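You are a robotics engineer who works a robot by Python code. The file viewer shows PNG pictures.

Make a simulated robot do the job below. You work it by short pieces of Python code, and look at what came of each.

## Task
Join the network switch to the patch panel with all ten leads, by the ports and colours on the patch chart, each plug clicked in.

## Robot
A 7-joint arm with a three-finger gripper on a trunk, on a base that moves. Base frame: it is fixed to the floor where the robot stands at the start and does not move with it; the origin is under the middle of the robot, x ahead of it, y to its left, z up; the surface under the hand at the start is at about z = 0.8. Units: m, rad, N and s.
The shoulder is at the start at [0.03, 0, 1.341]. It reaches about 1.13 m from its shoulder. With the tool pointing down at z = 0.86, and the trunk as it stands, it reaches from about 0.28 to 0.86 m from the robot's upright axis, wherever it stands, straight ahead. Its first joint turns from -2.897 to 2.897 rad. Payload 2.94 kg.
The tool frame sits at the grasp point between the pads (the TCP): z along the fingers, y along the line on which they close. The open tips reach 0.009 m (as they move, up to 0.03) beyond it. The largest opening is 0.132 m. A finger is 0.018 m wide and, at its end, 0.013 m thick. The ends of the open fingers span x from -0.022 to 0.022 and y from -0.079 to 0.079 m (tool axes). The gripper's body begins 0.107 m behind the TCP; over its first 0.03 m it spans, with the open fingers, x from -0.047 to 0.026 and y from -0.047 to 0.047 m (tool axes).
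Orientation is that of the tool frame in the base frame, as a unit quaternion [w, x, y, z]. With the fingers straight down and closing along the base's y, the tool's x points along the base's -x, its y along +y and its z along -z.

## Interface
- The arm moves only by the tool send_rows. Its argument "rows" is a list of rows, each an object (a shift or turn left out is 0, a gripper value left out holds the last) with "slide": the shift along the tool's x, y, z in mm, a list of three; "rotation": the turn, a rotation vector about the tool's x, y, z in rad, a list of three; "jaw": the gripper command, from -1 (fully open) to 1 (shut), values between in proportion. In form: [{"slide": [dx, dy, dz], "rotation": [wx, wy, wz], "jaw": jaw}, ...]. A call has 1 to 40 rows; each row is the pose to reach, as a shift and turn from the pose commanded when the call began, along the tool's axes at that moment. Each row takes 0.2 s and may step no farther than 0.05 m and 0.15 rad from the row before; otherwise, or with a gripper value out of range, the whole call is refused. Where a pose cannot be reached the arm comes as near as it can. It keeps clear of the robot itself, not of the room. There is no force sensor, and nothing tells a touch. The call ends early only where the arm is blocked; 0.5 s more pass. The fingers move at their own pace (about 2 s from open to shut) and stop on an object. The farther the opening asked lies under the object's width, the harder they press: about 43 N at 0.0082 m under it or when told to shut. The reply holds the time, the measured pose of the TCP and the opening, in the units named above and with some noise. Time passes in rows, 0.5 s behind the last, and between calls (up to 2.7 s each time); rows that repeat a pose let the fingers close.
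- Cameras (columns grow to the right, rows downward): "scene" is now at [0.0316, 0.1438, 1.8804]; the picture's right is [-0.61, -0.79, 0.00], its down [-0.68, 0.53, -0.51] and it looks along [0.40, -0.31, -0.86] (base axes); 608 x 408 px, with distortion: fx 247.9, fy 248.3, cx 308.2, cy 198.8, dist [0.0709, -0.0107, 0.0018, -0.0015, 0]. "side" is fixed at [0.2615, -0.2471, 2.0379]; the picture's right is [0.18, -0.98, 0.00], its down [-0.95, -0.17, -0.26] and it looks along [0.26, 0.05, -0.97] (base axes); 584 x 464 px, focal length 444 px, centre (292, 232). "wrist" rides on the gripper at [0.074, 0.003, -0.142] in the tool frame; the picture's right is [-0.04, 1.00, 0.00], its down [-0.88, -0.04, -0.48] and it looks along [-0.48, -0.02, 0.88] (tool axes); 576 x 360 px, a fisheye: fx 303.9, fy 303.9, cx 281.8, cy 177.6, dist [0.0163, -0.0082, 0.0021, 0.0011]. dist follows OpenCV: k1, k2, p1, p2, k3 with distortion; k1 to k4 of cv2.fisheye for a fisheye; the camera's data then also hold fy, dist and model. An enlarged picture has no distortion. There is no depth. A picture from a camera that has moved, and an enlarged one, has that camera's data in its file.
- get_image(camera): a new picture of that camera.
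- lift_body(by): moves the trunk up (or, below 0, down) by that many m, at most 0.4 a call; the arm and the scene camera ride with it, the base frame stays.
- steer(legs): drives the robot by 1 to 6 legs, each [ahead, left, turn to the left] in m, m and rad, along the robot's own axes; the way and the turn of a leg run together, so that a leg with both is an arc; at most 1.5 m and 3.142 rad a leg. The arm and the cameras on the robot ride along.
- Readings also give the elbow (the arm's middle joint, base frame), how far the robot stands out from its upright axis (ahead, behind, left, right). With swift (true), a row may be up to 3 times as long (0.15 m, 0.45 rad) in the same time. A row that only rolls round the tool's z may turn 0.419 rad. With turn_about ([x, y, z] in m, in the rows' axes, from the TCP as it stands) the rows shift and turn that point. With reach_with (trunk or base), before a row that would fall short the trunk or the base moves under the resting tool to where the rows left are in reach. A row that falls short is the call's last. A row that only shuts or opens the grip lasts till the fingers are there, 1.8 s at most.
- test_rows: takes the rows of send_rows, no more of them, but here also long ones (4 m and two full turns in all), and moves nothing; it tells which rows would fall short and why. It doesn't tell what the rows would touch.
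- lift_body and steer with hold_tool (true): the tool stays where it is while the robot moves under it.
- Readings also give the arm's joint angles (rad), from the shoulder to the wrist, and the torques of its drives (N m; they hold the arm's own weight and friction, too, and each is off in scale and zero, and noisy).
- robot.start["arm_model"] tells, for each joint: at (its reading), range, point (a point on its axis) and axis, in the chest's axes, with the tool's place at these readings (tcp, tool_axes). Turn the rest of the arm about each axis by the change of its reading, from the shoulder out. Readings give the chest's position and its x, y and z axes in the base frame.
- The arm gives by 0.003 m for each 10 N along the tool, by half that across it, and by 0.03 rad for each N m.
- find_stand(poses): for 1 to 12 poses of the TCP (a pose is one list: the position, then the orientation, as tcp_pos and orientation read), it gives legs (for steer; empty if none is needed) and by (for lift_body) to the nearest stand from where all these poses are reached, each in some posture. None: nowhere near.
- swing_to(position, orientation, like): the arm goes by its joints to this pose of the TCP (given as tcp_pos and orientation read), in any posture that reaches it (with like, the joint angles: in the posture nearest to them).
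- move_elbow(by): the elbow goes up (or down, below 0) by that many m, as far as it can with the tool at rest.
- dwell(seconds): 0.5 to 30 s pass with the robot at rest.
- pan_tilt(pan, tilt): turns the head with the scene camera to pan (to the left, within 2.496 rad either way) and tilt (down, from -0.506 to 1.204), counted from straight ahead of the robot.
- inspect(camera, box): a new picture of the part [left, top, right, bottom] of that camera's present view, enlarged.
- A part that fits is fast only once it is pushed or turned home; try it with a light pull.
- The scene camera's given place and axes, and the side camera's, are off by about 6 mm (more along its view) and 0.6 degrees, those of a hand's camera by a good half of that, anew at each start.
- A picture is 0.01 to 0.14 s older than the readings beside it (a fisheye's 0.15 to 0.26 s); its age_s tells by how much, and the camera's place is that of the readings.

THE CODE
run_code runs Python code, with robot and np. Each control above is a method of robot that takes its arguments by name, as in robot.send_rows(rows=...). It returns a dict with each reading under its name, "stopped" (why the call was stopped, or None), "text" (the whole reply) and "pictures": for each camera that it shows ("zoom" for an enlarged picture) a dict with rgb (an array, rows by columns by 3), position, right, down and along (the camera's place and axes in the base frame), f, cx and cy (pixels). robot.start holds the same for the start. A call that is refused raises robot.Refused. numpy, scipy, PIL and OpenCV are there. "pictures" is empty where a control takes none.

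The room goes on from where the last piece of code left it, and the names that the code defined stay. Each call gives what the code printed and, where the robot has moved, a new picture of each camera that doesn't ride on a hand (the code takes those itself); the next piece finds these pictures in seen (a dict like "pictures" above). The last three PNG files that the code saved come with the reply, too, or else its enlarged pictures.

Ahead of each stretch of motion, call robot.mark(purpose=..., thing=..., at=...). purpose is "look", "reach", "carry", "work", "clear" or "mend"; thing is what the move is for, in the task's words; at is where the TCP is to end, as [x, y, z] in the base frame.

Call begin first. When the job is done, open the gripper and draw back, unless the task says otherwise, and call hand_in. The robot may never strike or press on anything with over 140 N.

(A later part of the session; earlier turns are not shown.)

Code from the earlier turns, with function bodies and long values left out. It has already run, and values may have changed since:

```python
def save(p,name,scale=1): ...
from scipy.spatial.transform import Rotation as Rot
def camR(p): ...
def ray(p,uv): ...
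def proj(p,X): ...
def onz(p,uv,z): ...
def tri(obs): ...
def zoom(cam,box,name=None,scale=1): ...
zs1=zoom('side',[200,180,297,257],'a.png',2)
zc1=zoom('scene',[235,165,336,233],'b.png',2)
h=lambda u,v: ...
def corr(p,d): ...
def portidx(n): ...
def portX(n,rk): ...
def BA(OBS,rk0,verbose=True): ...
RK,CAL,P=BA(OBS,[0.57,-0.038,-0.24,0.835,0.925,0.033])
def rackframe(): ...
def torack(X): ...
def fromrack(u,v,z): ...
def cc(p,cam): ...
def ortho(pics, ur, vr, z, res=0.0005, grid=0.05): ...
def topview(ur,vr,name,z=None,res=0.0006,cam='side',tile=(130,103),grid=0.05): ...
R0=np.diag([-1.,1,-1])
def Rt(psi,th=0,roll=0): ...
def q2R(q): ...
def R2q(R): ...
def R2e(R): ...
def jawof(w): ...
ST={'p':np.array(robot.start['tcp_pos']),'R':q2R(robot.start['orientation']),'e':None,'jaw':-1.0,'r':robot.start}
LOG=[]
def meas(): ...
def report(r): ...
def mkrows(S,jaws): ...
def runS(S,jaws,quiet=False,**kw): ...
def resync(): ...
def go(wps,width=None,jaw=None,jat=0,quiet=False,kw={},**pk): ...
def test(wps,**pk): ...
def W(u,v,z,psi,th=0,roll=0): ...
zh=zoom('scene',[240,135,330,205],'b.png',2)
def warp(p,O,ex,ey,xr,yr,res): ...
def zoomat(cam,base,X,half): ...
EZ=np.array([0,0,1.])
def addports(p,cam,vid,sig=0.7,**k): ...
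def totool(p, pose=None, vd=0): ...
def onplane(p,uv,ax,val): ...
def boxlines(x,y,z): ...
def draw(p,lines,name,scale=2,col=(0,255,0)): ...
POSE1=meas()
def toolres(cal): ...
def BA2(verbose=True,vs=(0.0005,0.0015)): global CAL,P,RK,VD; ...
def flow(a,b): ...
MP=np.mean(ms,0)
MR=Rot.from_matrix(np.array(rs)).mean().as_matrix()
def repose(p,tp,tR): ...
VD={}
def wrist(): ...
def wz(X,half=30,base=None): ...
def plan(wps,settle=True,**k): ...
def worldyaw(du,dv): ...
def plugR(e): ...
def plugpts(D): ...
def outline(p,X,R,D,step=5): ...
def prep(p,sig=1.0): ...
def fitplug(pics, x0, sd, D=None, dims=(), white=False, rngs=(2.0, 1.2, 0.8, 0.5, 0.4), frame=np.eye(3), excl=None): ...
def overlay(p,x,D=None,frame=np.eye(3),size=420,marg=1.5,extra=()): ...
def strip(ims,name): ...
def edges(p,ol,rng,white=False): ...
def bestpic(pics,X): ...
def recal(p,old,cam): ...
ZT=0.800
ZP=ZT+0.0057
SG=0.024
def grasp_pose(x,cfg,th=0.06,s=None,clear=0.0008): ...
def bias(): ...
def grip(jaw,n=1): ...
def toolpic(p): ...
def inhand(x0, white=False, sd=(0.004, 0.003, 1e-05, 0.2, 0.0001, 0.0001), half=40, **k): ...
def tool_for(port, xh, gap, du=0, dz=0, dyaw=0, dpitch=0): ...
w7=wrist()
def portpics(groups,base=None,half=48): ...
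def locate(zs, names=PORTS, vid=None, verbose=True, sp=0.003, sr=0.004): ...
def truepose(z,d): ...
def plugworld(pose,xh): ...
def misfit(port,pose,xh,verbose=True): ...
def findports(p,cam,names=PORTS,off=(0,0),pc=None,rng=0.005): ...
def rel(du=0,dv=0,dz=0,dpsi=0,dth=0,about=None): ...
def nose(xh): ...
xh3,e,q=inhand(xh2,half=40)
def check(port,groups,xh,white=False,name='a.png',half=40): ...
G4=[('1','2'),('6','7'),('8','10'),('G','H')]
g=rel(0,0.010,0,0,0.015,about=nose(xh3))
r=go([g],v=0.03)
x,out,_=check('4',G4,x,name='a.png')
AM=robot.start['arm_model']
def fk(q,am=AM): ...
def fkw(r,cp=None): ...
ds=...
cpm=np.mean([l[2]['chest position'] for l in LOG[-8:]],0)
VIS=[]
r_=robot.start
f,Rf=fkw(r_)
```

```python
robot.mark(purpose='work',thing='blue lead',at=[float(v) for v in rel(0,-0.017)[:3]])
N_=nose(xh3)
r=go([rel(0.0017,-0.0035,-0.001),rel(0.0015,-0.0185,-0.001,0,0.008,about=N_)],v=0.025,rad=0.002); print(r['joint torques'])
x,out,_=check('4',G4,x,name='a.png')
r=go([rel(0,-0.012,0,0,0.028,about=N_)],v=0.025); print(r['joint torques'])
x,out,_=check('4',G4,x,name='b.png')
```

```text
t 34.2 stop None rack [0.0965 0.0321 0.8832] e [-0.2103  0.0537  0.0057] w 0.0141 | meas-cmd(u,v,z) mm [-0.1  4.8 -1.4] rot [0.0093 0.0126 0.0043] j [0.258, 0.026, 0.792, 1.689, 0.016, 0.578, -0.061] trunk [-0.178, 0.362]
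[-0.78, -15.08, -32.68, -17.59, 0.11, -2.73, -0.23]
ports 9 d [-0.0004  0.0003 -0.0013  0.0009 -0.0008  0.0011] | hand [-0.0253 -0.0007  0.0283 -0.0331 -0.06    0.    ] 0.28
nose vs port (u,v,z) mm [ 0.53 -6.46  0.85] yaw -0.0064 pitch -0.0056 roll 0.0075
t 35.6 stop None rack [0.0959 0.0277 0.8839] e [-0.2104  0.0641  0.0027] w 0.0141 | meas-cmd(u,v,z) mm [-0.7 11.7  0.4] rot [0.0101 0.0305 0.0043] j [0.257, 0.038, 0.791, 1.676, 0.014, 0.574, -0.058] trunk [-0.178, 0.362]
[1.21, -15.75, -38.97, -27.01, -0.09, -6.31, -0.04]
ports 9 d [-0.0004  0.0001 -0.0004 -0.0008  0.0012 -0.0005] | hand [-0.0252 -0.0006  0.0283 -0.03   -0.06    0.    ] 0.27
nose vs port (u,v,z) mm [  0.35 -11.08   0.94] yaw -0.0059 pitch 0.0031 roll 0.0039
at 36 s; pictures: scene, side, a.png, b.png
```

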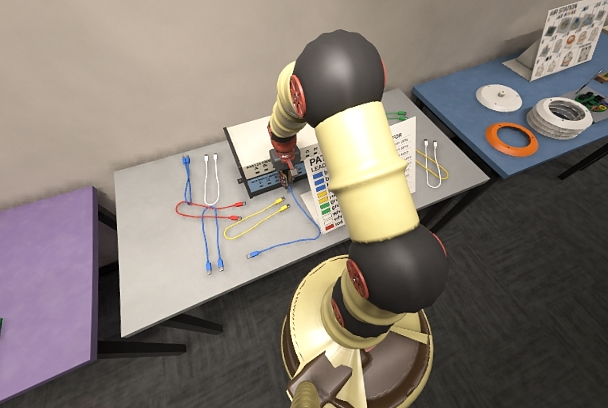

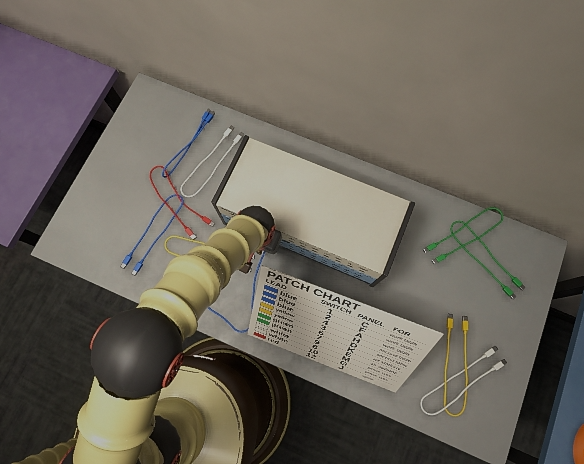

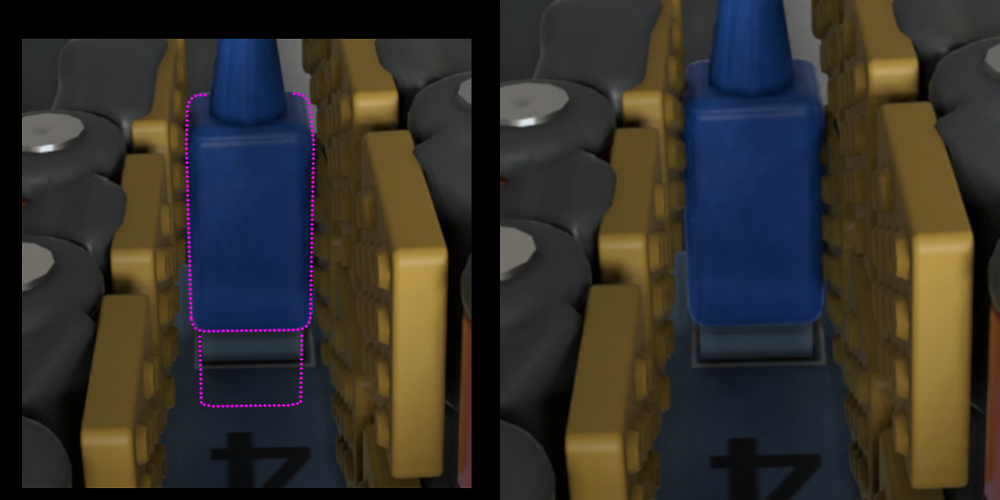

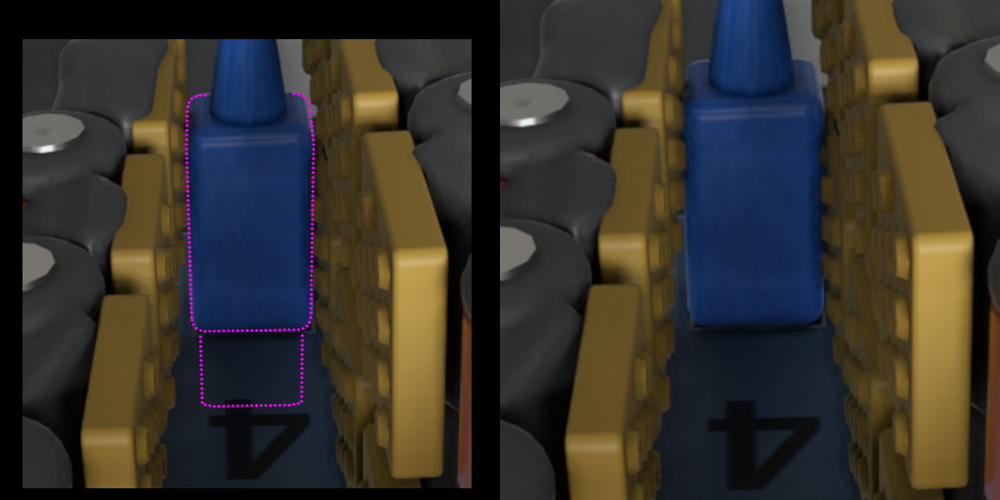

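```python
r=go([rel(0,-0.008,0,0,0.020,about=N_)],v=0.025); print(r['joint torques'])
x,out,_=check('4',G4,x,name='b.png')
```

```text
t 36.7 stop None rack [0.0954 0.0269 0.8834] e [-0.2144  0.0722  0.0017] w 0.0141 | meas-cmd(u,v,z) mm [-1.2 18.4  0.7] rot [0.0117 0.0423 0.0002] j [0.257, 0.045, 0.794, 1.67, 0.012, 0.565, -0.051] trunk [-0.178, 0.362]
[-1.2, -17.05, -47.31, -36.87, 0.36, -9.73, -0.27]
ports 9 d [-0.0012 -0.0002 -0.0005 -0.003  -0.0005  0.0012] | hand [-0.0251 -0.0006  0.0283 -0.0295 -0.06    0.    ] 0.25
nose vs port (u,v,z) mm [  0.4  -11.36   0.33] yaw -0.0070 pitch 0.0092 roll 0.0037
at 37 s; pictures: scene, side, b.png
```

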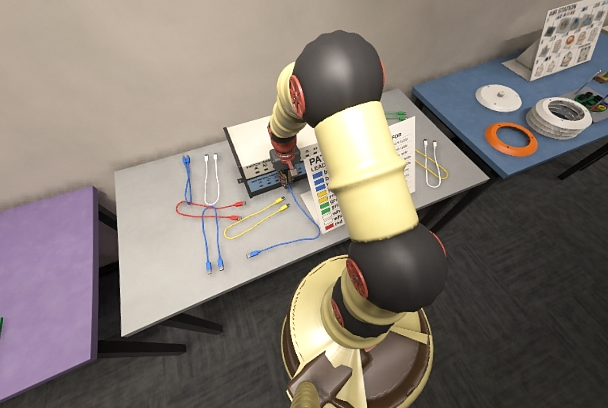

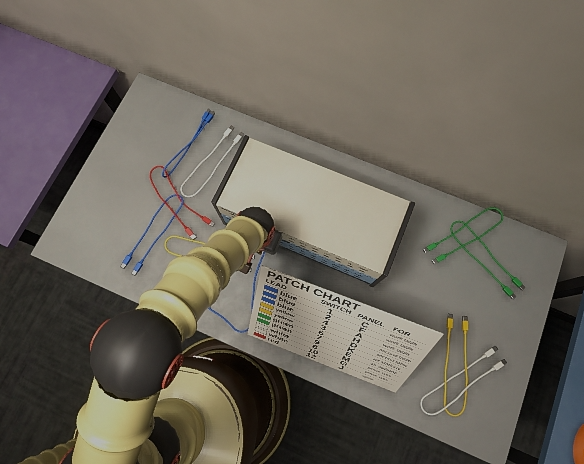

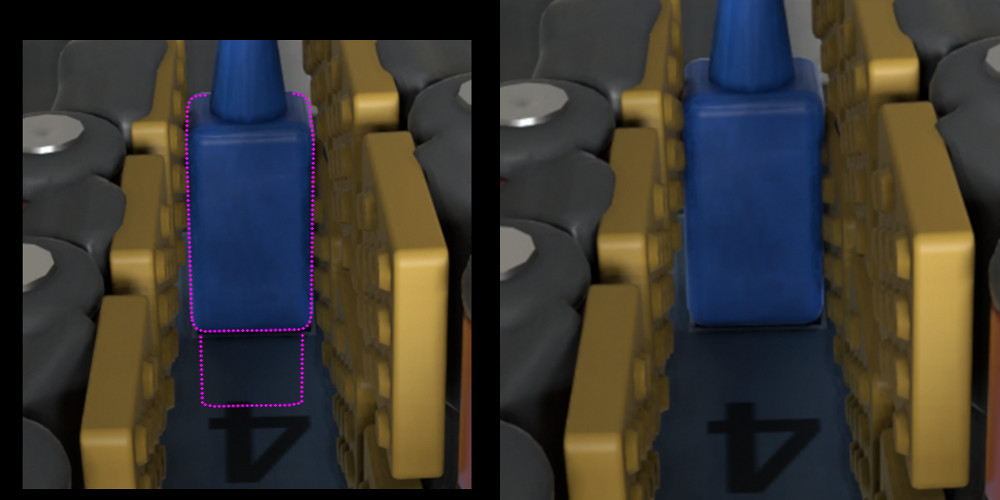

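```python
r=go([rel(0,0.023,0.0005,0,-0.062,about=N_)],v=0.04); print(r['joint torques'])
x,out,_=check('4',G4,x,name='a.png')
for k in range(3):
    if out[0][1]>-0.0104: break
    r=go([rel(0,0.0012,0,0,-0.002,about=N_)],v=0.025); print(r['joint torques'])
    x,out,_=check('4',G4,x,name='b.png')
```

```text
t 38.2 stop None rack [0.0955 0.0264 0.8838] e [-0.2105  0.0563 -0.0001] w 0.0141 | meas-cmd(u,v,z) mm [-1.  -3.5 -1.8] rot [ 0.0001 -0.0024  0.0041] j [0.255, 0.028, 0.789, 1.688, 0.009, 0.576, -0.051] trunk [-0.178, 0.362]
[1.79, -14.64, -26.76, -8.76, -0.1, 0.65, -0.18]
ports 9 d [-0.0011  0.0002 -0.0001 -0.0043 -0.0002 -0.0003] | hand [-0.0248 -0.0006  0.0283 -0.0328 -0.06    0.    ] 0.29
nose vs port (u,v,z) mm [  0.48 -11.38  -0.1 ] yaw -0.0077 pitch -0.0080 roll 0.0021
t 38.9 stop None rack [0.0956 0.0266 0.8838] e [-0.2124  0.0581  0.0022] w 0.0141 | meas-cmd(u,v,z) mm [-1.  -4.4 -1.9] rot [ 0.0016 -0.0066  0.0022] j [0.257, 0.023, 0.792, 1.695, 0.012, 0.569, -0.056] trunk [-0.178, 0.362]
[1.57, -14.46, -25.19, -6.05, -0.34, 1.85, -0.1]
ports 9 d [-0.0012 -0.0006 -0.0001 -0.     -0.001   0.0026] | hand [-0.0248 -0.0006  0.0283 -0.0325 -0.06    0.    ] 0.28
nose vs port (u,v,z) mm [  0.43 -11.22  -0.03] yaw -0.0065 pitch -0.0020 roll 0.0035
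t 39.6 stop None rack [0.0956 0.0268 0.8838] e [-0.2105  0.0623  0.0005] w 0.0141 | meas-cmd(u,v,z) mm [-0.9 -5.4 -2. ] rot [-0.0013 -0.0123  0.0042] j [0.257, 0.017, 0.792, 1.698, 0.01, 0.564, -0.054] trunk [-0.178, 0.362]
[1.27, -14.27, -25.06, -5.33, -0.2, 2.12, -0.19]
ports 9 d [-0.0012 -0.0005 -0.0001 -0.0009 -0.0009  0.0001] | hand [-0.0248 -0.0006  0.0283 -0.0315 -0.06    0.    ] 0.28
nose vs port (u,v,z) mm [  0.45 -11.08   0.12] yaw -0.0058 pitch 0.0013 roll 0.0032
t 40.6 stop None rack [0.0966 0.0303 0.8834] e [-0.2103  0.0557  0.0059] w 0.0141 | meas-cmd(u,v,z) mm [-0.  -3.  -2.4] rot [ 0.0048 -0.0089  0.0043] j [0.26, 0.019, 0.791, 1.698, 0.019, 0.574, -0.063] trunk [-0.178, 0.362]
[2.27, -14.14, -25.82, -6.11, -0.45, 1.91, -0.11]
ports 9 d [0.0003 0.0015 0.     0.0015 0.0025 0.0017] | hand [-0.0247 -0.0006  0.0283 -0.0309 -0.06    0.    ] 0.25
nose vs port (u,v,z) mm [ 0.5  -9.43  0.63] yaw -0.0054 pitch -0.0030 roll 0.0046
at 41 s; pictures: scene, side, a.png, b.png
```

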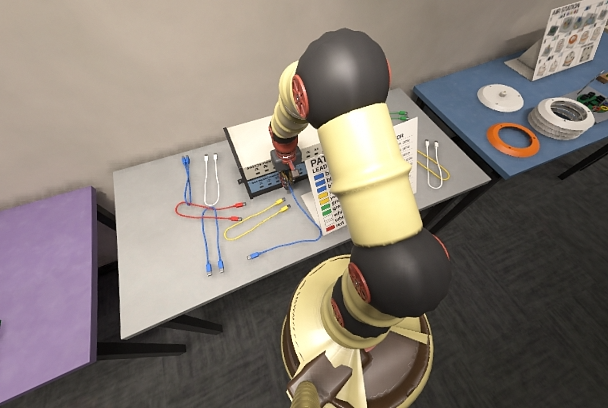

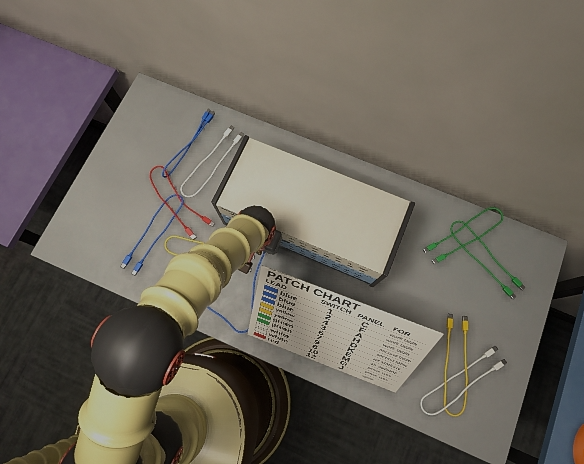

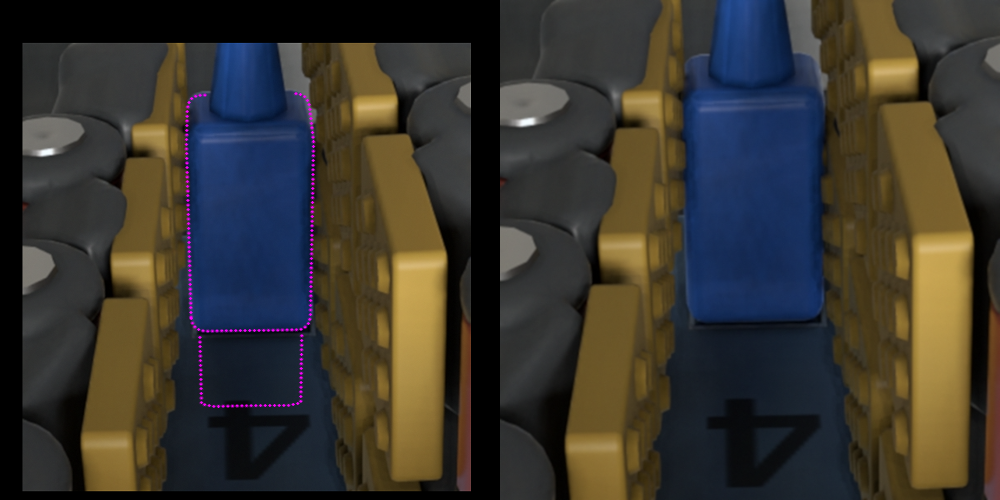

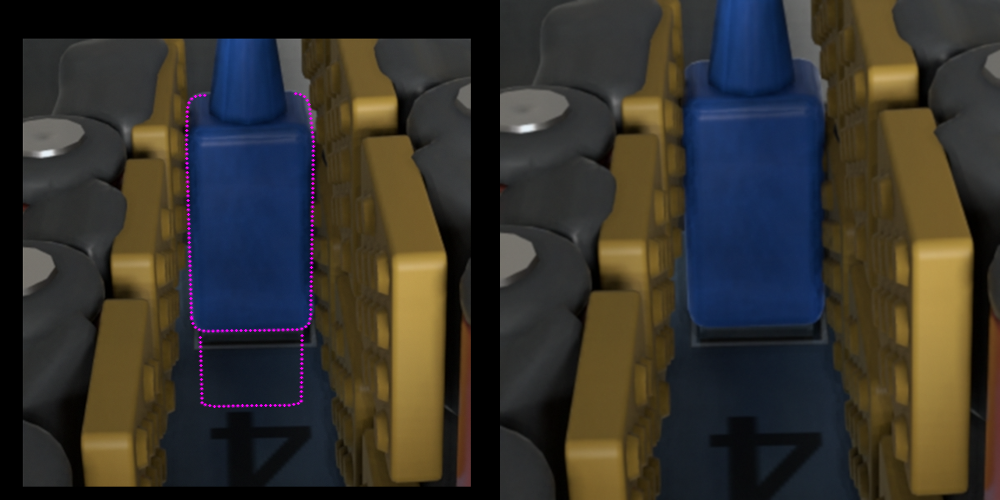

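```python
robot.mark(purpose='mend',thing='blue lead',at=[float(v) for v in rel(0,-0.012)[:3]])
r=go([rel(-0.0003,0.0085,0.0005,0,0.012,about=N_)],v=0.03); print(r['joint torques'])
x,out,_=check('4',G4,x,name=None); dl=out[0]
r=go([rel(-dl[0]+0.0002,-0.002,0.0007-dl[2]),rel(-dl[0]+0.0002,-dl[1]-0.0085,0.0007-dl[2],0,0.008,about=N_)],v=0.025,rad=0.001); print(r['joint torques'])
x,out,_=check('4',G4,x,name=None)
for k in range(6):
    r=go([rel(0,-0.002,0,0,0.002,about=N_)],v=0.02,quiet=True); print(r['joint torques'])
    x,out,_=check('4',G4,x,name='b.png')
    if out[0][1]<-0.0107: break
```

```text
t 41.9 stop None rack [0.096 0.041 0.885] e [-0.2125  0.0583  0.0002] w 0.0141 | meas-cmd(u,v,z) mm [-0.2 -1.1 -0.9] rot [0.0013 0.0015 0.0021] j [0.257, -0.003, 0.799, 1.726, 0.009, 0.557, -0.052] trunk [-0.178, 0.362]
[0.35, -14.16, -27.94, -10.76, 0.16, -0.23, -0.21]
ports 9 d [-0.0011 -0.0011  0.0011 -0.0005 -0.0004 -0.0005] | hand [-0.0247 -0.0006  0.0283 -0.0303 -0.06    0.    ] 0.25
nose vs port (u,v,z) mm [ 0.95  3.23 -0.12] yaw -0.0073 pitch -0.0022 roll 0.0025
t 43.3 stop None rack [0.0965 0.0315 0.8853] e [-0.2143  0.0619  0.0046] w 0.0141 | meas-cmd(u,v,z) mm [ 1.   0.9 -1.1] rot [0.0066 0.0049 0.0003] j [0.257, 0.017, 0.792, 1.7, 0.017, 0.565, -0.059] trunk [-0.178, 0.362]
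[-0.17, -14.16, -31.71, -15.64, 0.16, -1.63, -0.15]
ports 9 d [ 0.0007 -0.0015 -0.0005  0.0003  0.0003  0.0001] | hand [-0.0244 -0.0008  0.0283 -0.0391 -0.06    0.    ] 0.24
nose vs port (u,v,z) mm [ 0.06 -5.1   1.56] yaw -0.0178 pitch 0.0019 roll 0.0068
[-0.36, -14.34, -32.42, -16.8, 0.21, -2.17, -0.26]
ports 9 d [ 0.001  -0.0016 -0.0009  0.0014  0.0026 -0.0005] | hand [-0.0244 -0.0007  0.0283 -0.0357 -0.06    0.    ] 0.26
nose vs port (u,v,z) mm [-0.02 -5.8   1.58] yaw -0.0142 pitch 0.0011 roll 0.0046
[-0.32, -14.16, -32.8, -18.4, 0.1, -2.71, -0.28]
ports 9 d [ 0.0006 -0.0005  0.001   0.0009 -0.0004  0.0004] | hand [-0.0244 -0.0007  0.0283 -0.0349 -0.06    0.    ] 0.26
nose vs port (u,v,z) mm [ 0.01 -6.75  1.53] yaw -0.0111 pitch -0.0011 roll 0.0043
[0.82, -14.76, -30.87, -15.37, 0.1, -2.06, -0.19]
ports 9 d [ 0.     -0.0005  0.001  -0.0008  0.0017 -0.0007] | hand [-0.0244 -0.0007  0.0283 -0.0374 -0.06    0.    ] 0.23
nose vs port (u,v,z) mm [ 0.22 -9.26  1.51] yaw -0.0136 pitch 0.0012 roll 0.0038
[-0.99, -14.43, -33.19, -17.86, 0.01, -2.53, -0.16]
ports 9 d [ 0.0002  0.0015 -0.0005 -0.008   0.0029 -0.0001] | hand [-0.0244 -0.0007  0.0283 -0.0377 -0.06    0.    ] 0.24
nose vs port (u,v,z) mm [  0.3  -11.1    1.49] yaw -0.0140 pitch 0.0018 roll 0.0037
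at 46 s; pictures: scene, side, b.png
```

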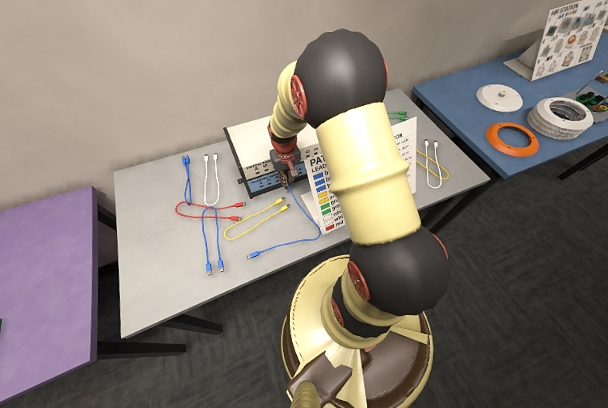

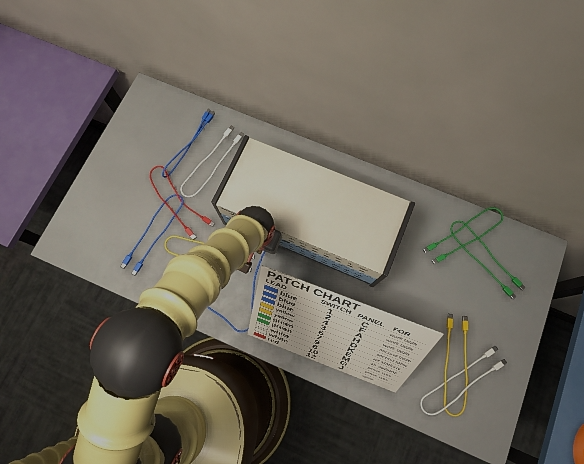

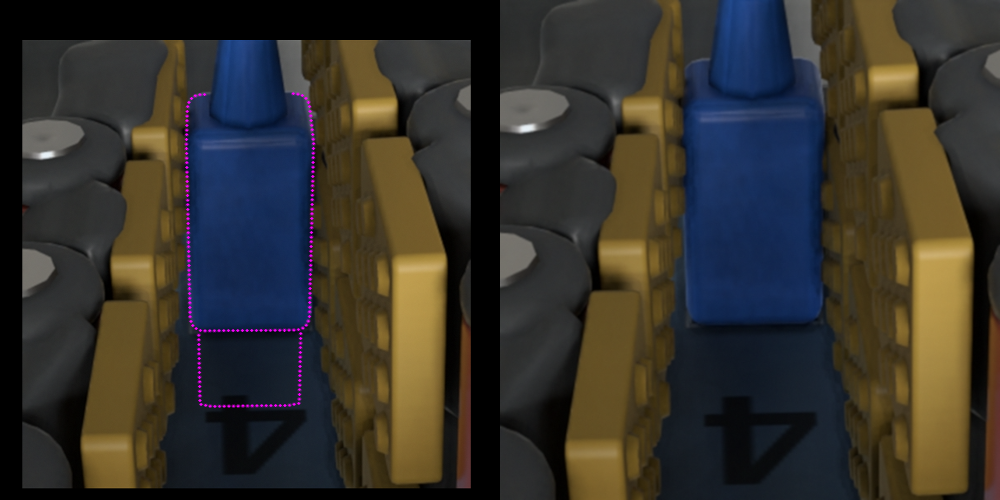

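```python
robot.mark(purpose='work',thing='blue lead',at=[float(v) for v in meas()[0]])
r=go([rel(0,-0.0045,-0.0005,0,0.01,about=N_),rel(0,0.0075,-0.0005,0,-0.02,about=N_)],v=0.025,rad=0.0005); print(r['joint torques'])
x,out,_=check('4',G4,x,name='b.png')
assert out[0][1]<-0.0107
robot.mark(purpose='clear',thing='blue lead',at=[float(v) for v in rel(-0.03,0.02,0.05)[:3]])
r=grip(jawof(0.020))
r=go([rel(0,0,0.02),rel(-0.03,0.02,0.05)],width=0.0275,jat=2,v=0.12,rad=0.01)
w9=wrist(); save(wz([portX('4',RK)],45,w9),'a.png',1.3)
zh4=zoom('scene',[235,120,335,215],'c.png',2); POSE4=meas()
```

```text
t 47.5 stop None rack [0.0959 0.0268 0.8846] e [-0.2105  0.0623  0.0005] w 0.0141 | meas-cmd(u,v,z) mm [ 0.4 -3.  -1.7] rot [-0.0001 -0.0064  0.0041] j [0.255, 0.023, 0.789, 1.695, 0.01, 0.569, -0.052] trunk [-0.178, 0.362]
[0.21, -14.94, -27.1, -8.48, -0.07, 0.88, -0.07]
ports 9 d [ 0.0003  0.0004 -0.0004 -0.0019  0.0028 -0.0005] | hand [-0.0244 -0.0007  0.0283 -0.037  -0.06    0.    ] 0.22
nose vs port (u,v,z) mm [  0.27 -11.15   1.52] yaw -0.0137 pitch 0.0003 roll 0.0008
t 48.5 stop None rack [0.096  0.0298 0.8856] e [-0.2103  0.0555  0.0079] w 0.0197 | meas-cmd(u,v,z) mm [ 0.5 -0.  -0.7] rot [ 0.0085 -0.0013  0.0044] j [0.257, 0.024, 0.787, 1.695, 0.016, 0.579, -0.058] trunk [-0.178, 0.362]
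t 50.2 stop None rack [0.0652 0.0487 0.9354] e [-0.2123  0.0557  0.0059] w 0.0277 | meas-cmd(u,v,z) mm [-0.3 -1.1 -0.9] rot [ 0.0066 -0.0011  0.0023] j [0.192, -0.079, 0.744, 1.758, 0.007, 0.661, 0.016] trunk [-0.178, 0.362]
at 50 s; pictures: scene, side, b.png, a.png, c.png
```

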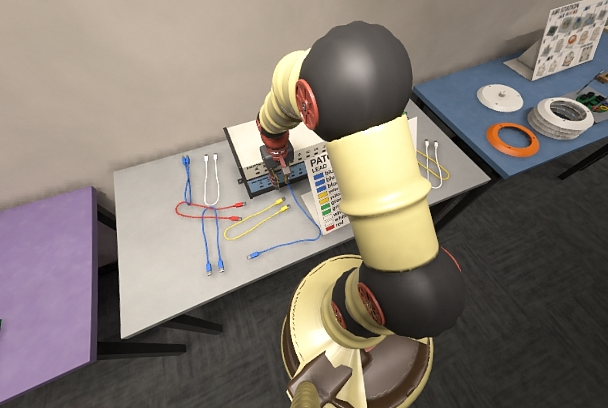

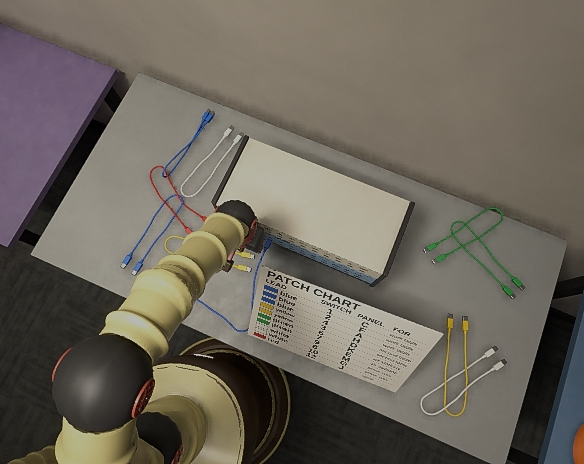

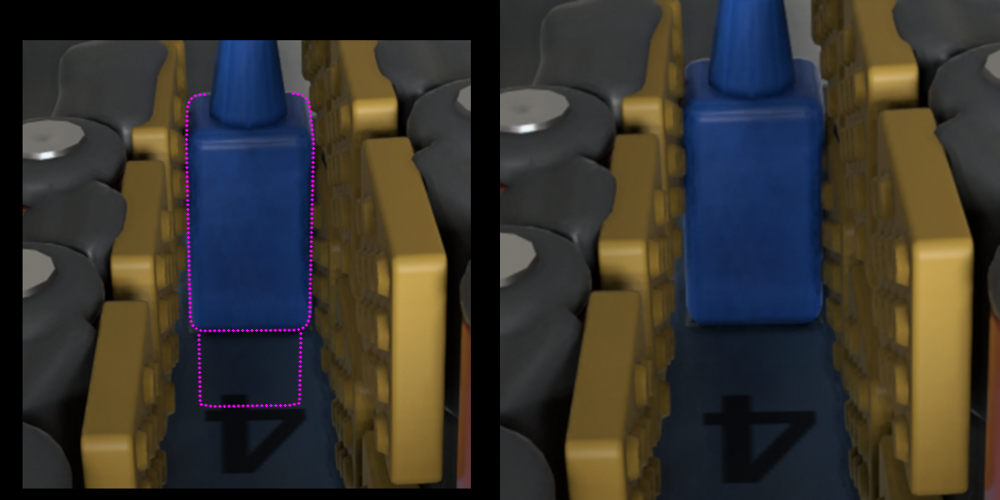

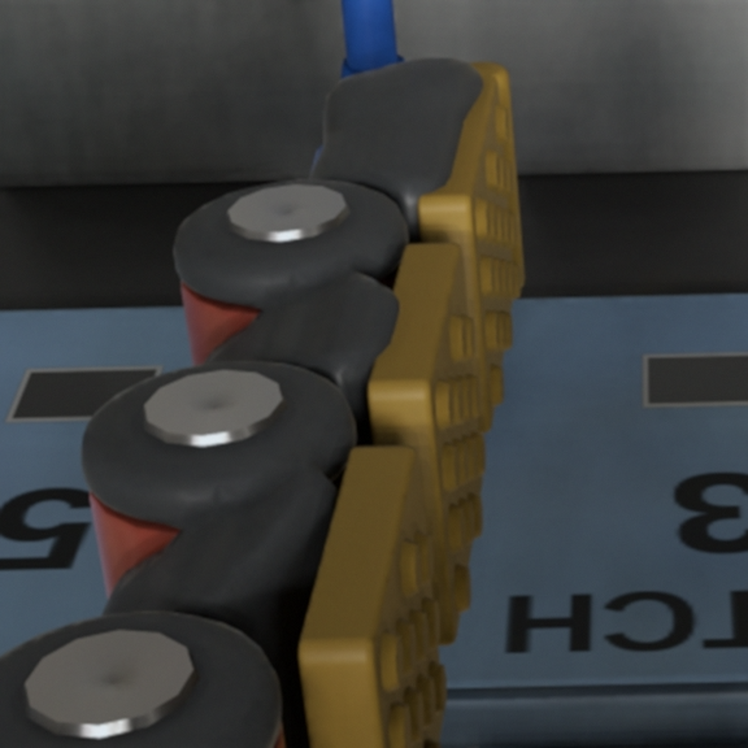

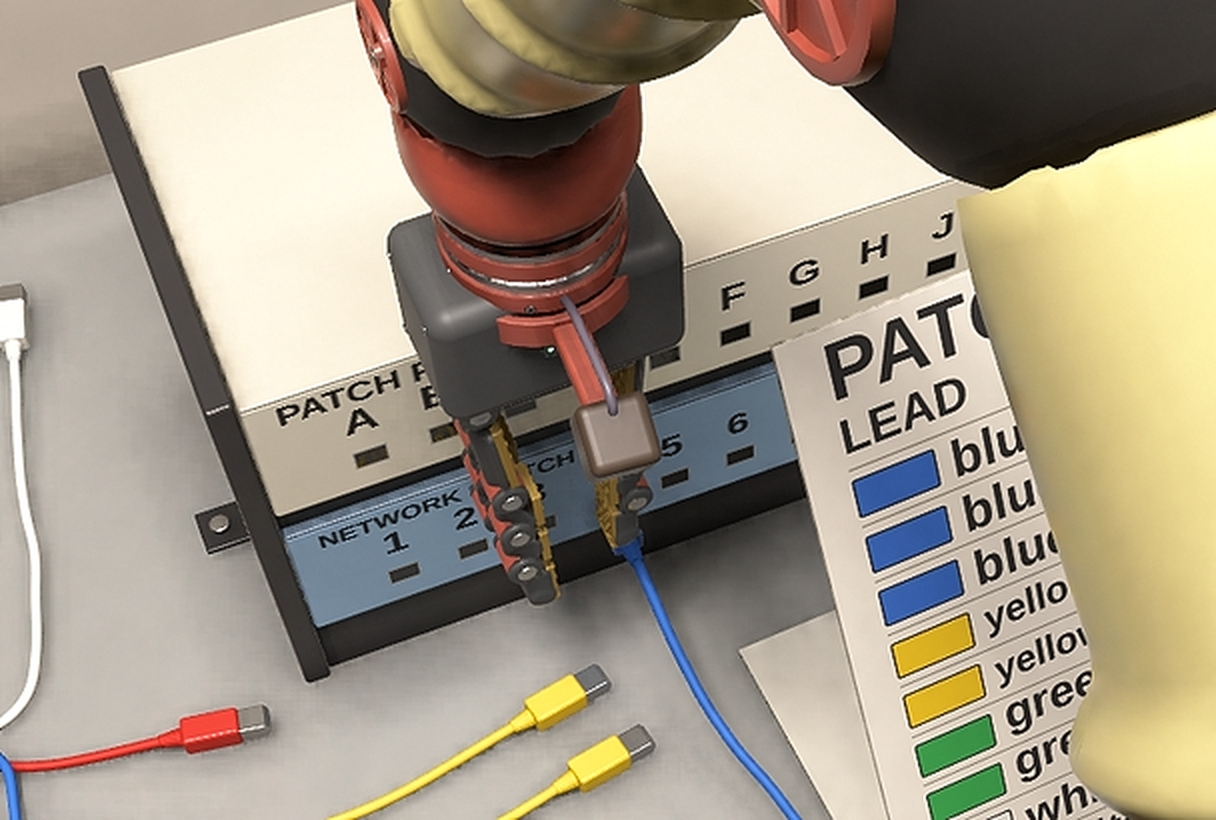

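```python
DONE={'4':'blue'}
def ring(z,r,n=24):
    a=np.linspace(0,2*np.pi,n+1); q=np.c_[r*np.cos(a),r*np.sin(a),np.full(n+1,z)]; return [(q[i],q[i+1]) for i in range(n)]
L=ring(-0.163,0.030)+ring(-0.18,0.030)+ring(-0.215,0.038)+ring(-0.268,0.042)
tp,tR=POSE4; draw(cc(zh4,'scene'),[(tp+tR@a,tp+tR@b) for a,b in L],'a.png')
tp,tR=POSE1; draw(cc(zh,'scene'),[(tp+tR@a,tp+tR@b) for a,b in L],'b.png')
d,obs=locate(portpics([('1','2'),('6','7'),('8','10'),('G','H'),('A','B')],w9),vid='w9')
```

```text
ports ['6', '7', '8', '9', '10', 'G', 'H', '11'] d [-0.0006 -0.0002  0.0004 -0.0015  0.0017  0.0023] rms 0.24
at 50 s; pictures: a.png, b.png
```

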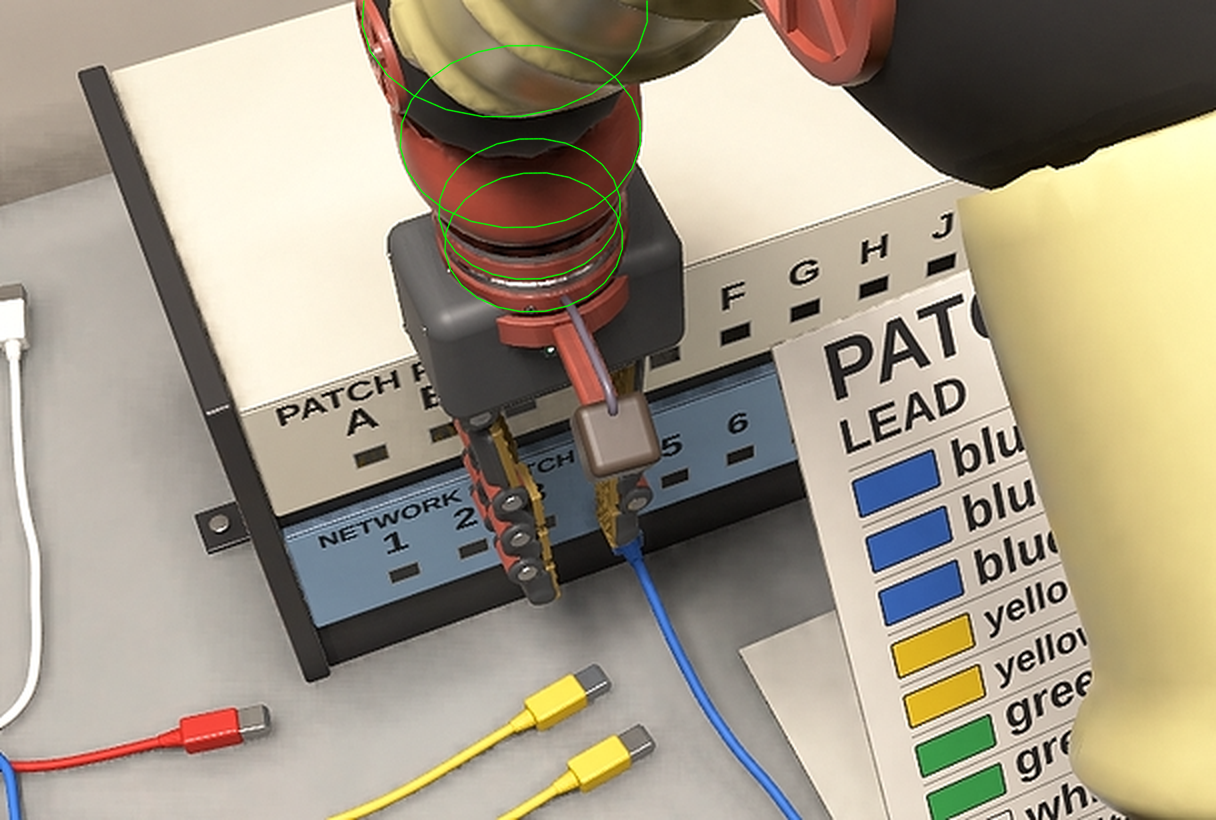

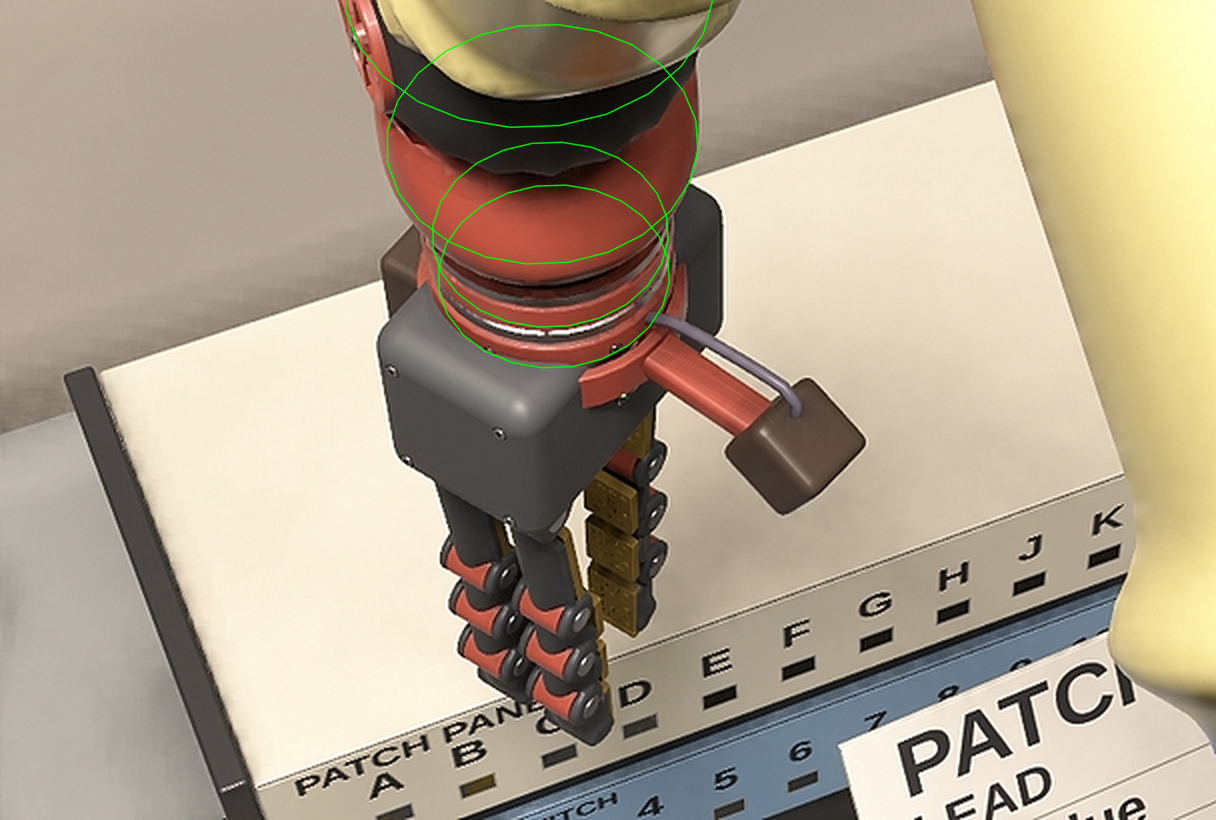

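```python
def boxpts(x,y,z,st=0.004,r=0.0):
    ax=[np.linspace(a,b,max(2,int(abs(b-a)/st)+1)) for a,b in(x,y,z)]; G=np.stack(np.meshgrid(*ax,indexing='ij'),-1); m=np.zeros(G.shape[:3],bool)
    m[[0,-1]]=True; m[:,[0,-1]]=True; m[:,:,[0,-1]]=True; Pn=G[m]
    if r:
        lo=np.array([min(a) for a in(x,y,z)])+r; hi=np.array([max(a) for a in(x,y,z)])-r; c=np.clip(Pn,lo,hi); d=Pn-c; Pn=c+d/np.linalg.norm(d,axis=1,keepdims=True)*r
    return Pn
def handparts(w):
    hw=w/2; parts={}
    parts['finger']=np.vstack([boxpts((-.022,.022),(hw,hw+.013),(0.012,.030)),boxpts((-.009,.009),(-hw-.013,-hw),(0.012,.030)),boxpts((-.023,.023),(hw,hw+.021),(-.06,.011)),boxpts((-.010,.010),(-hw-.021,-hw),(-.06,.011)),boxpts((-.023,.023),(0.012,.038),(-.107,-.06)),boxpts((-.010,.010),(-.038,-.012),(-.107,-.06))])
    parts['body']=boxpts((-.026,.026),(-.047,.047),(-.16,-.107),r=0.004)
    parts['box']=boxpts((-.047,-.026),(-.02,.02),(-.155,-.116))
    c=boxpts((-.013,.013),(-.013,.013),(-.024,0.003)); parts['cam']=np.vstack([MP+c@MR,boxpts((.026,.075),(-.005,.012),(-.162,-.146))])
    a=np.linspace(0,2*np.pi,48,endpoint=False); pr=[(-.15,.034),(-.16,.034),(-.165,.032),(-.17,.031),(-.175,.031),(-.18,.031),(-.185,.032),(-.19,.034),(-.195,.036),(-.2,.038),(-.21,.04),(-.22,.041),(-.23,.042),(-.24,.045),(-.255,.05),(-.27,.052),(-.29,.052)]
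    parts['wrist']=np.vstack([np.c_[r*np.cos(a),r*np.sin(a),np.full(48,z)] for z,r in pr])
    return parts
def sdbox(Q,lo,hi):
    c=(np.array(lo)+hi)/2; e=(np.array(hi)-lo)/2; q=np.abs(Q-c)-e; return np.linalg.norm(np.maximum(q,0),axis=1)+np.minimum(q.max(1),0)
_TL=np.array([0.134,0.105,1.0627]); _ex=np.array([0.4204,-0.0194,0]); _ex/=np.linalg.norm(_ex); _ey=np.array([0.007,0.151,-0.2627]); _ey-=_ex*(_ey@_ex); _Ly=np.linalg.norm(_ey); _ey/=_Ly; _ez=np.cross(_ex,_ey); _ez*=np.sign(-_ez[1])
def obstacles(Q,skip=()):
    out={'rack':np.minimum(sdbox(Q,(-.043,-.2,.7),(.395,0,.9925)),np.minimum(sdbox(Q,(-.056,-.204,.7),(-.043,.004,.998)),sdbox(Q,(.395,-.204,.7),(.408,.004,.998))))}
    C=(Q-_TL)@np.c_[_ex,_ey,_ez]; out['chart']=sdbox(C,(0,0,0),(.421,_Ly,.003))
    vv=Q[:,1]+0.046*(Q[:,0]-0.214); out['prop']=np.maximum.reduce([0.214-Q[:,0],Q[:,0]-0.48,(0.068+(Q[:,2]-0.8)*0.293-vv)*0.96,-C[:,2]])
    out['table']=Q[:,2]-ZT; out['wall']=Q[:,1]+0.36
    for k in DONE:
        if k in skip: continue
        i,row=portidx(k); u=i*RK[5]; z=RK[3+row]
        dd=np.minimum(sdbox(Q,(u-.0068,0,z-.0057),(u+.0068,.0258,z+.0057)),sdbox(Q,(u-.004,0,z-.004),(u+.004,.04,z+.004)))
        out['plugs']=np.minimum(out.get('plugs',1),dd)
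    return out
def clear(S,w=0.014,xh=None,skip=(),show=0.012,sub=2):
    S=np.atleast_2d(S)
    if len(S)>1: S=np.vstack([np.linspace(S[i],S[i+1],sub,endpoint=False) for i in range(len(S)-1)]+[S[-1:]])
    parts=handparts(w)
    if xh is not None: parts['plug']=xh[:3]+np.vstack([boxpts((-.0254,0),(-.0068,.0068),(-.0057,.0057)),boxpts((0,.012),(-.0058,.0058),(-.004,.004))])@(R0@plugR(xh[3:6])).T
    o,n,t=rackframe(); M=np.c_[t,-n,EZ]; best={}
    names=list(parts); Pn=np.vstack([parts[k] for k in names]); cut=np.cumsum([0]+[len(parts[k]) for k in names])
    for i,s in enumerate(S):
        Q=(s[:3]+Pn@Rt(*s[3:6]).T-o)@M
        for ob,dd in obstacles(Q,skip).items():
            for k,a,b in zip(names,cut[:-1],cut[1:]):
                m=dd[a:b].min()
                if m<best.get((k,ob),(9,))[0]: best[(k,ob)]=(m,i/max(1,len(S)-1))
    print('clear:',', '.join('%s-%s %.1f@%.2f'%(k[0],k[1],v[0]*1e3,v[1]) for k,v in sorted(best.items(),key=lambda a:a[1][0]) if v[0]<show))
    return best
def nominal(cfg,th,s=None):
    s=SG if s is None else s; sg=1 if cfg=='A' else -1
    k=(0.0008+0.0303*np.cos(th)+0.022*abs(np.sin(th))-0.0057)/np.cos(th)
    return np.array([-sg*s*np.cos(th),0,k+s*np.sin(th),0 if cfg=='A' else np.pi,-th,0])
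print(nominal('A',0.06),nominal('B',0.03))
PSIREF=-3.377
for th in(0.02,0.035):
  for port in('12','7'):
    for gap in(0.017,0.0005):
        g=tool_for(port,nominal('B',th),gap); print(th,port,gap,torack(g[:3]),g[3:],end=' '); clear(g,show=0.02)
```

```text
[-0.024   0.      0.0282  0.     -0.06    0.    ] [ 0.024   0.      0.0268  3.1416 -0.03    0.    ]
0.02 12 0.017 [0.3526 0.0415 0.8825] [-3.3772 -0.02    0.    ] clear: box-chart 12.1@0.00, finger-prop 12.5@0.00, body-rack 13.7@0.00, wrist-chart 16.1@0.00, finger-rack 16.3@0.00
0.02 12 0.0005 [0.3526 0.025  0.8825] [-3.3772 -0.02    0.    ] clear: body-rack -1.6@0.00, finger-rack 1.8@0.00
0.02 7 0.017 [0.1923 0.0415 0.8825] [-3.3772 -0.02    0.    ] clear: body-rack 17.8@0.00, finger-rack 18.3@0.00, box-chart 18.5@0.00, finger-prop 19.6@0.00
0.02 7 0.0005 [0.1923 0.025  0.8825] [-3.3772 -0.02    0.    ] clear: finger-rack 1.8@0.00, body-rack 2.0@0.00
0.035 12 0.017 [0.3526 0.0419 0.8828] [-3.3772 -0.035   0.    ] clear: box-chart 10.0@0.00, finger-prop 12.6@0.00, wrist-chart 13.1@0.00, body-rack 15.8@0.00, finger-rack 17.6@0.00
0.035 12 0.0005 [0.3526 0.0254 0.8828] [-3.3772 -0.035   0.    ] clear: body-rack -0.5@0.00, finger-rack 2.0@0.00
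0.035 7 0.017 [0.1923 0.0419 0.8828] [-3.3772 -0.035   0.    ] clear: box-chart 16.4@0.00, finger-rack 18.5@0.00, finger-prop 19.7@0.00, body-rack 19.9@0.00
0.035 7 0.0005 [0.1923 0.0254 0.8828] [-3.3772 -0.035   0.    ] clear: finger-rack 2.0@0.00, body-rack 4.0@0.00
at 50 s; pictures: none, as the robot has not moved
```

```python
BA2(False,vs=(0.0007,0.0012)); print(RK,CAL['wrist'])
A_=corr(zs1,CAL['side']); B_=corr(zc1,CAL['scene']+VD['c0'])
for nm,a,b in[('cheek outer',(139,266),(197,454)),('cheek inner',(186,285),(222,446)),('top corner',(197,297),(235,451))]:
    X,e=tri([(A_,h(*a)),(B_,h(*b))]); print(nm,torack(X),e)
zt1=wz([fromrack(-0.049,0,0.81)],30,w9); save(zt1,'a.png',1.3)
zt2=wz([fromrack(0.40,0,0.81)],30,w9); save(zt2,'b.png',1.3)
zt3=zoom('side',[345,240,442,317],'c.png',1.5)
```

```text
[ 0.5598 -0.0356 -0.2355  0.8564  0.9416  0.0321] [-0.0039 -0.0004  0.0012  0.0013 -0.0023 -0.0039]
cheek outer [-0.0549 -0.0013  0.9974] [2.001461868221761e-05, 2.0014618682192844e-05]
cheek inner [-0.0458 -0.0027  0.9939] [0.0005873772712290542, 0.0005873772712287498]
top corner [-0.0429 -0.0015  0.9909] [0.00012151125922383375, 0.00012151125922379423]
at 50 s; pictures: a.png, b.png, c.png
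```

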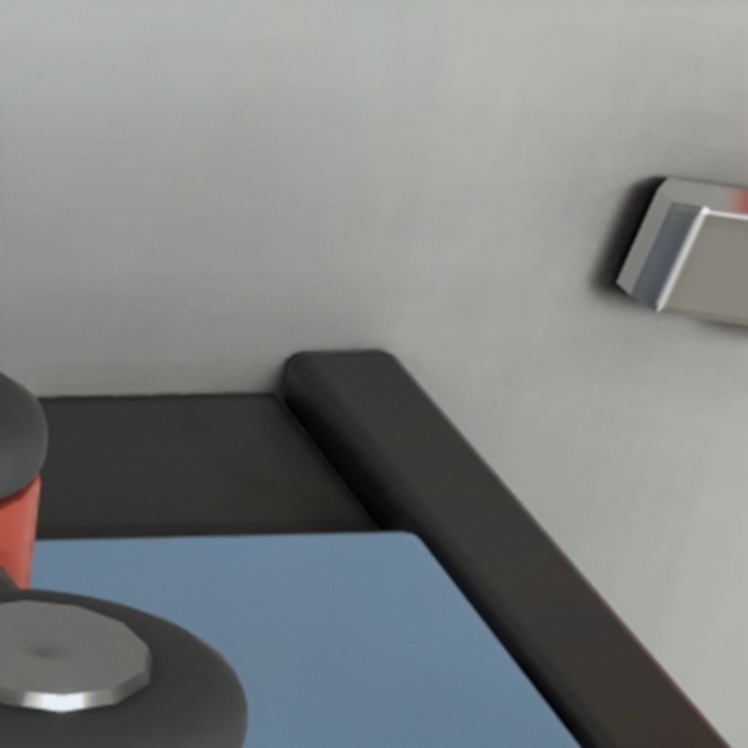

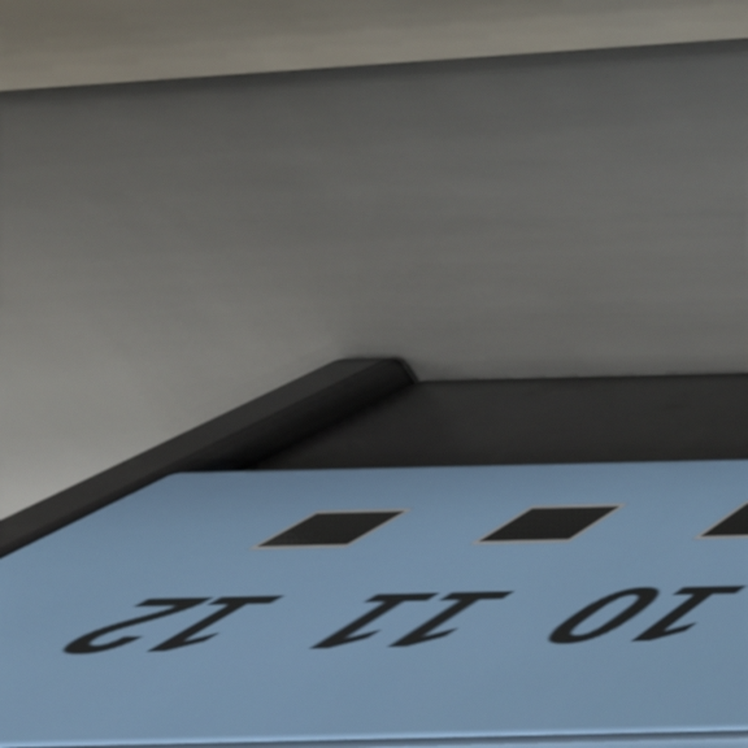

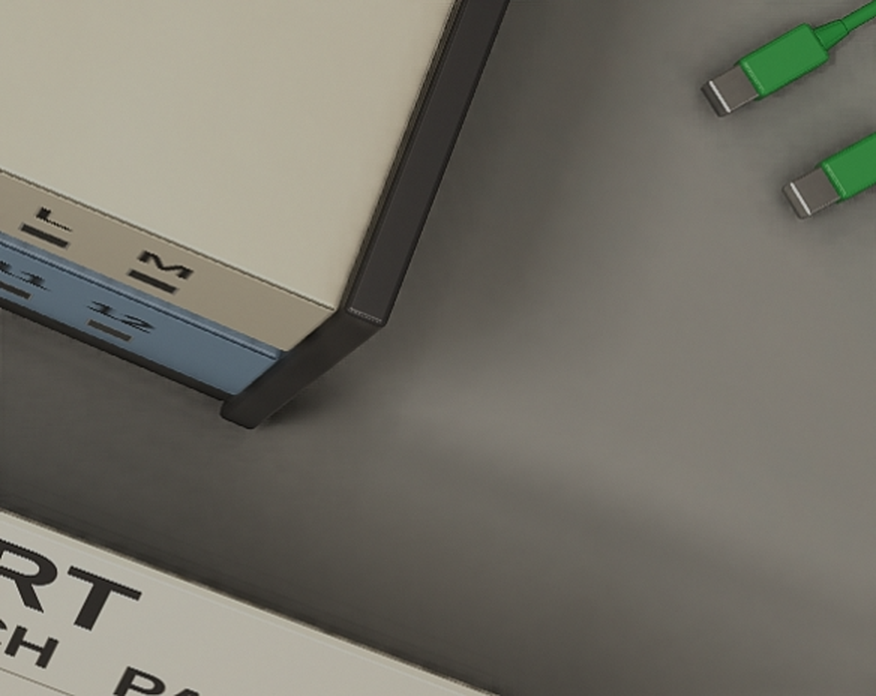

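```python
def obstacles(Q,skip=()):
    out={'rack':np.minimum(sdbox(Q,(-.043,-.2,.7),(.395,0,.9915)),np.minimum(sdbox(Q,(-.056,-.204,.7),(-.043,.0005,.9975)),sdbox(Q,(.395,-.204,.7),(.408,.0005,.9975))))}
    C=(Q-_TL)@np.c_[_ex,_ey,_ez]; out['chart']=sdbox(C,(0,0,0),(.421,_Ly,.003))
    vv=Q[:,1]+0.046*(Q[:,0]-0.214); out['prop']=np.maximum.reduce([0.214-Q[:,0],Q[:,0]-0.48,(0.068+(Q[:,2]-0.8)*0.293-vv)*0.96,-C[:,2]])
    out['table']=Q[:,2]-ZT; out['wall']=Q[:,1]+0.36
    for k in DONE:
        if k in skip: continue
        i,row=portidx(k); u=i*RK[5]; z=RK[3+row]
        dd=np.minimum(sdbox(Q,(u-.0068,0,z-.0057),(u+.0068,.0258,z+.0057)),sdbox(Q,(u-.004,0,z-.004),(u+.004,.04,z+.004)))
        out['plugs']=np.minimum(out.get('plugs',1),dd)
    return out
FLAT=[.01,.01,1e-5,.3,1e-4,1e-4]
def guess(u,v,du,dv): return np.r_[fromrack(u,v,ZP),worldyaw(du,dv),0,0]
def rackdir(yaw):
    o,n,t=rackframe(); d=np.array([np.cos(yaw),np.sin(yaw),0]); return np.array([d@t,-d@n])
def sight(x0,cam='side',white=False,sd=FLAT,half=None):
    if cam=='wrist': p=cc(wz([x0[:3]-0.006*np.array([np.cos(x0[3]),np.sin(x0[3]),0])],half or 42),'wrist')
    else: p=cc(zoomat(cam,robot.get_image(camera=cam)['pictures'][cam],[x0[:3]],half or (39 if cam=='side' else 34)),cam)
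    x,D,e=fitplug([p],x0,sd,white=white,rngs=(4,3,2,1.2,.8,.5))
    print(cam,'plug',torack(x[:3]),'dir',rackdir(x[3]),'ang',x[3:],'rms %.2f'%e); return x,overlay(p,x,size=400,marg=2.0)
def cur(): return np.r_[ST['p'],ST['e']]
def full(wps,**k): return np.vstack([cur(),plan(wps,**k)])
UP=lambda dz:np.array([0,0,dz,0,0,0])
xr,im=sight(guess(-0.1225,0.066,0.91,0.42),'scene'); strip([im],'a.png')
g=grasp_pose(xr,'B',0.035); print(torack(g[:3]),g[3:])
wps=[W(-0.03,0.08,0.925,0.3,0.02),g+UP(0.05),g+UP(0.016)]
clear(full(wps),0.028); test(wps)
robot.mark(purpose='reach',thing='red lead',at=[float(v) for v in g[:3]])
r=go(wps,v=0.18)
xr,im2=sight(xr,'wrist'); strip([im,im2],'a.png')
```

```text
scene plug [-0.121   0.0683  0.8057] dir [0.8808 0.4735] ang [-2.2996 -0.     -0.    ] rms 0.70
[-0.1429  0.0565  0.8319] [ 0.8419 -0.035   0.    ]
clear: 
every row is in reach
t 53.1 stop None rack [-0.1427  0.0567  0.8482] e [ 0.845  -0.0331 -0.0005] w 0.0277 | meas-cmd(u,v,z) mm [0.2 0.2 0.3] rot [ 0.0011 -0.0016  0.003 ] j [-0.232, 0.188, 0.759, 1.564, -0.03, 0.654, -0.588] trunk [-0.178, 0.362]
wrist plug [-0.121   0.0683  0.8057] dir [0.8993 0.4373] ang [-2.259 -0.    -0.   ] rms 0.27
at 53 s; pictures: scene, side, a.png
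```

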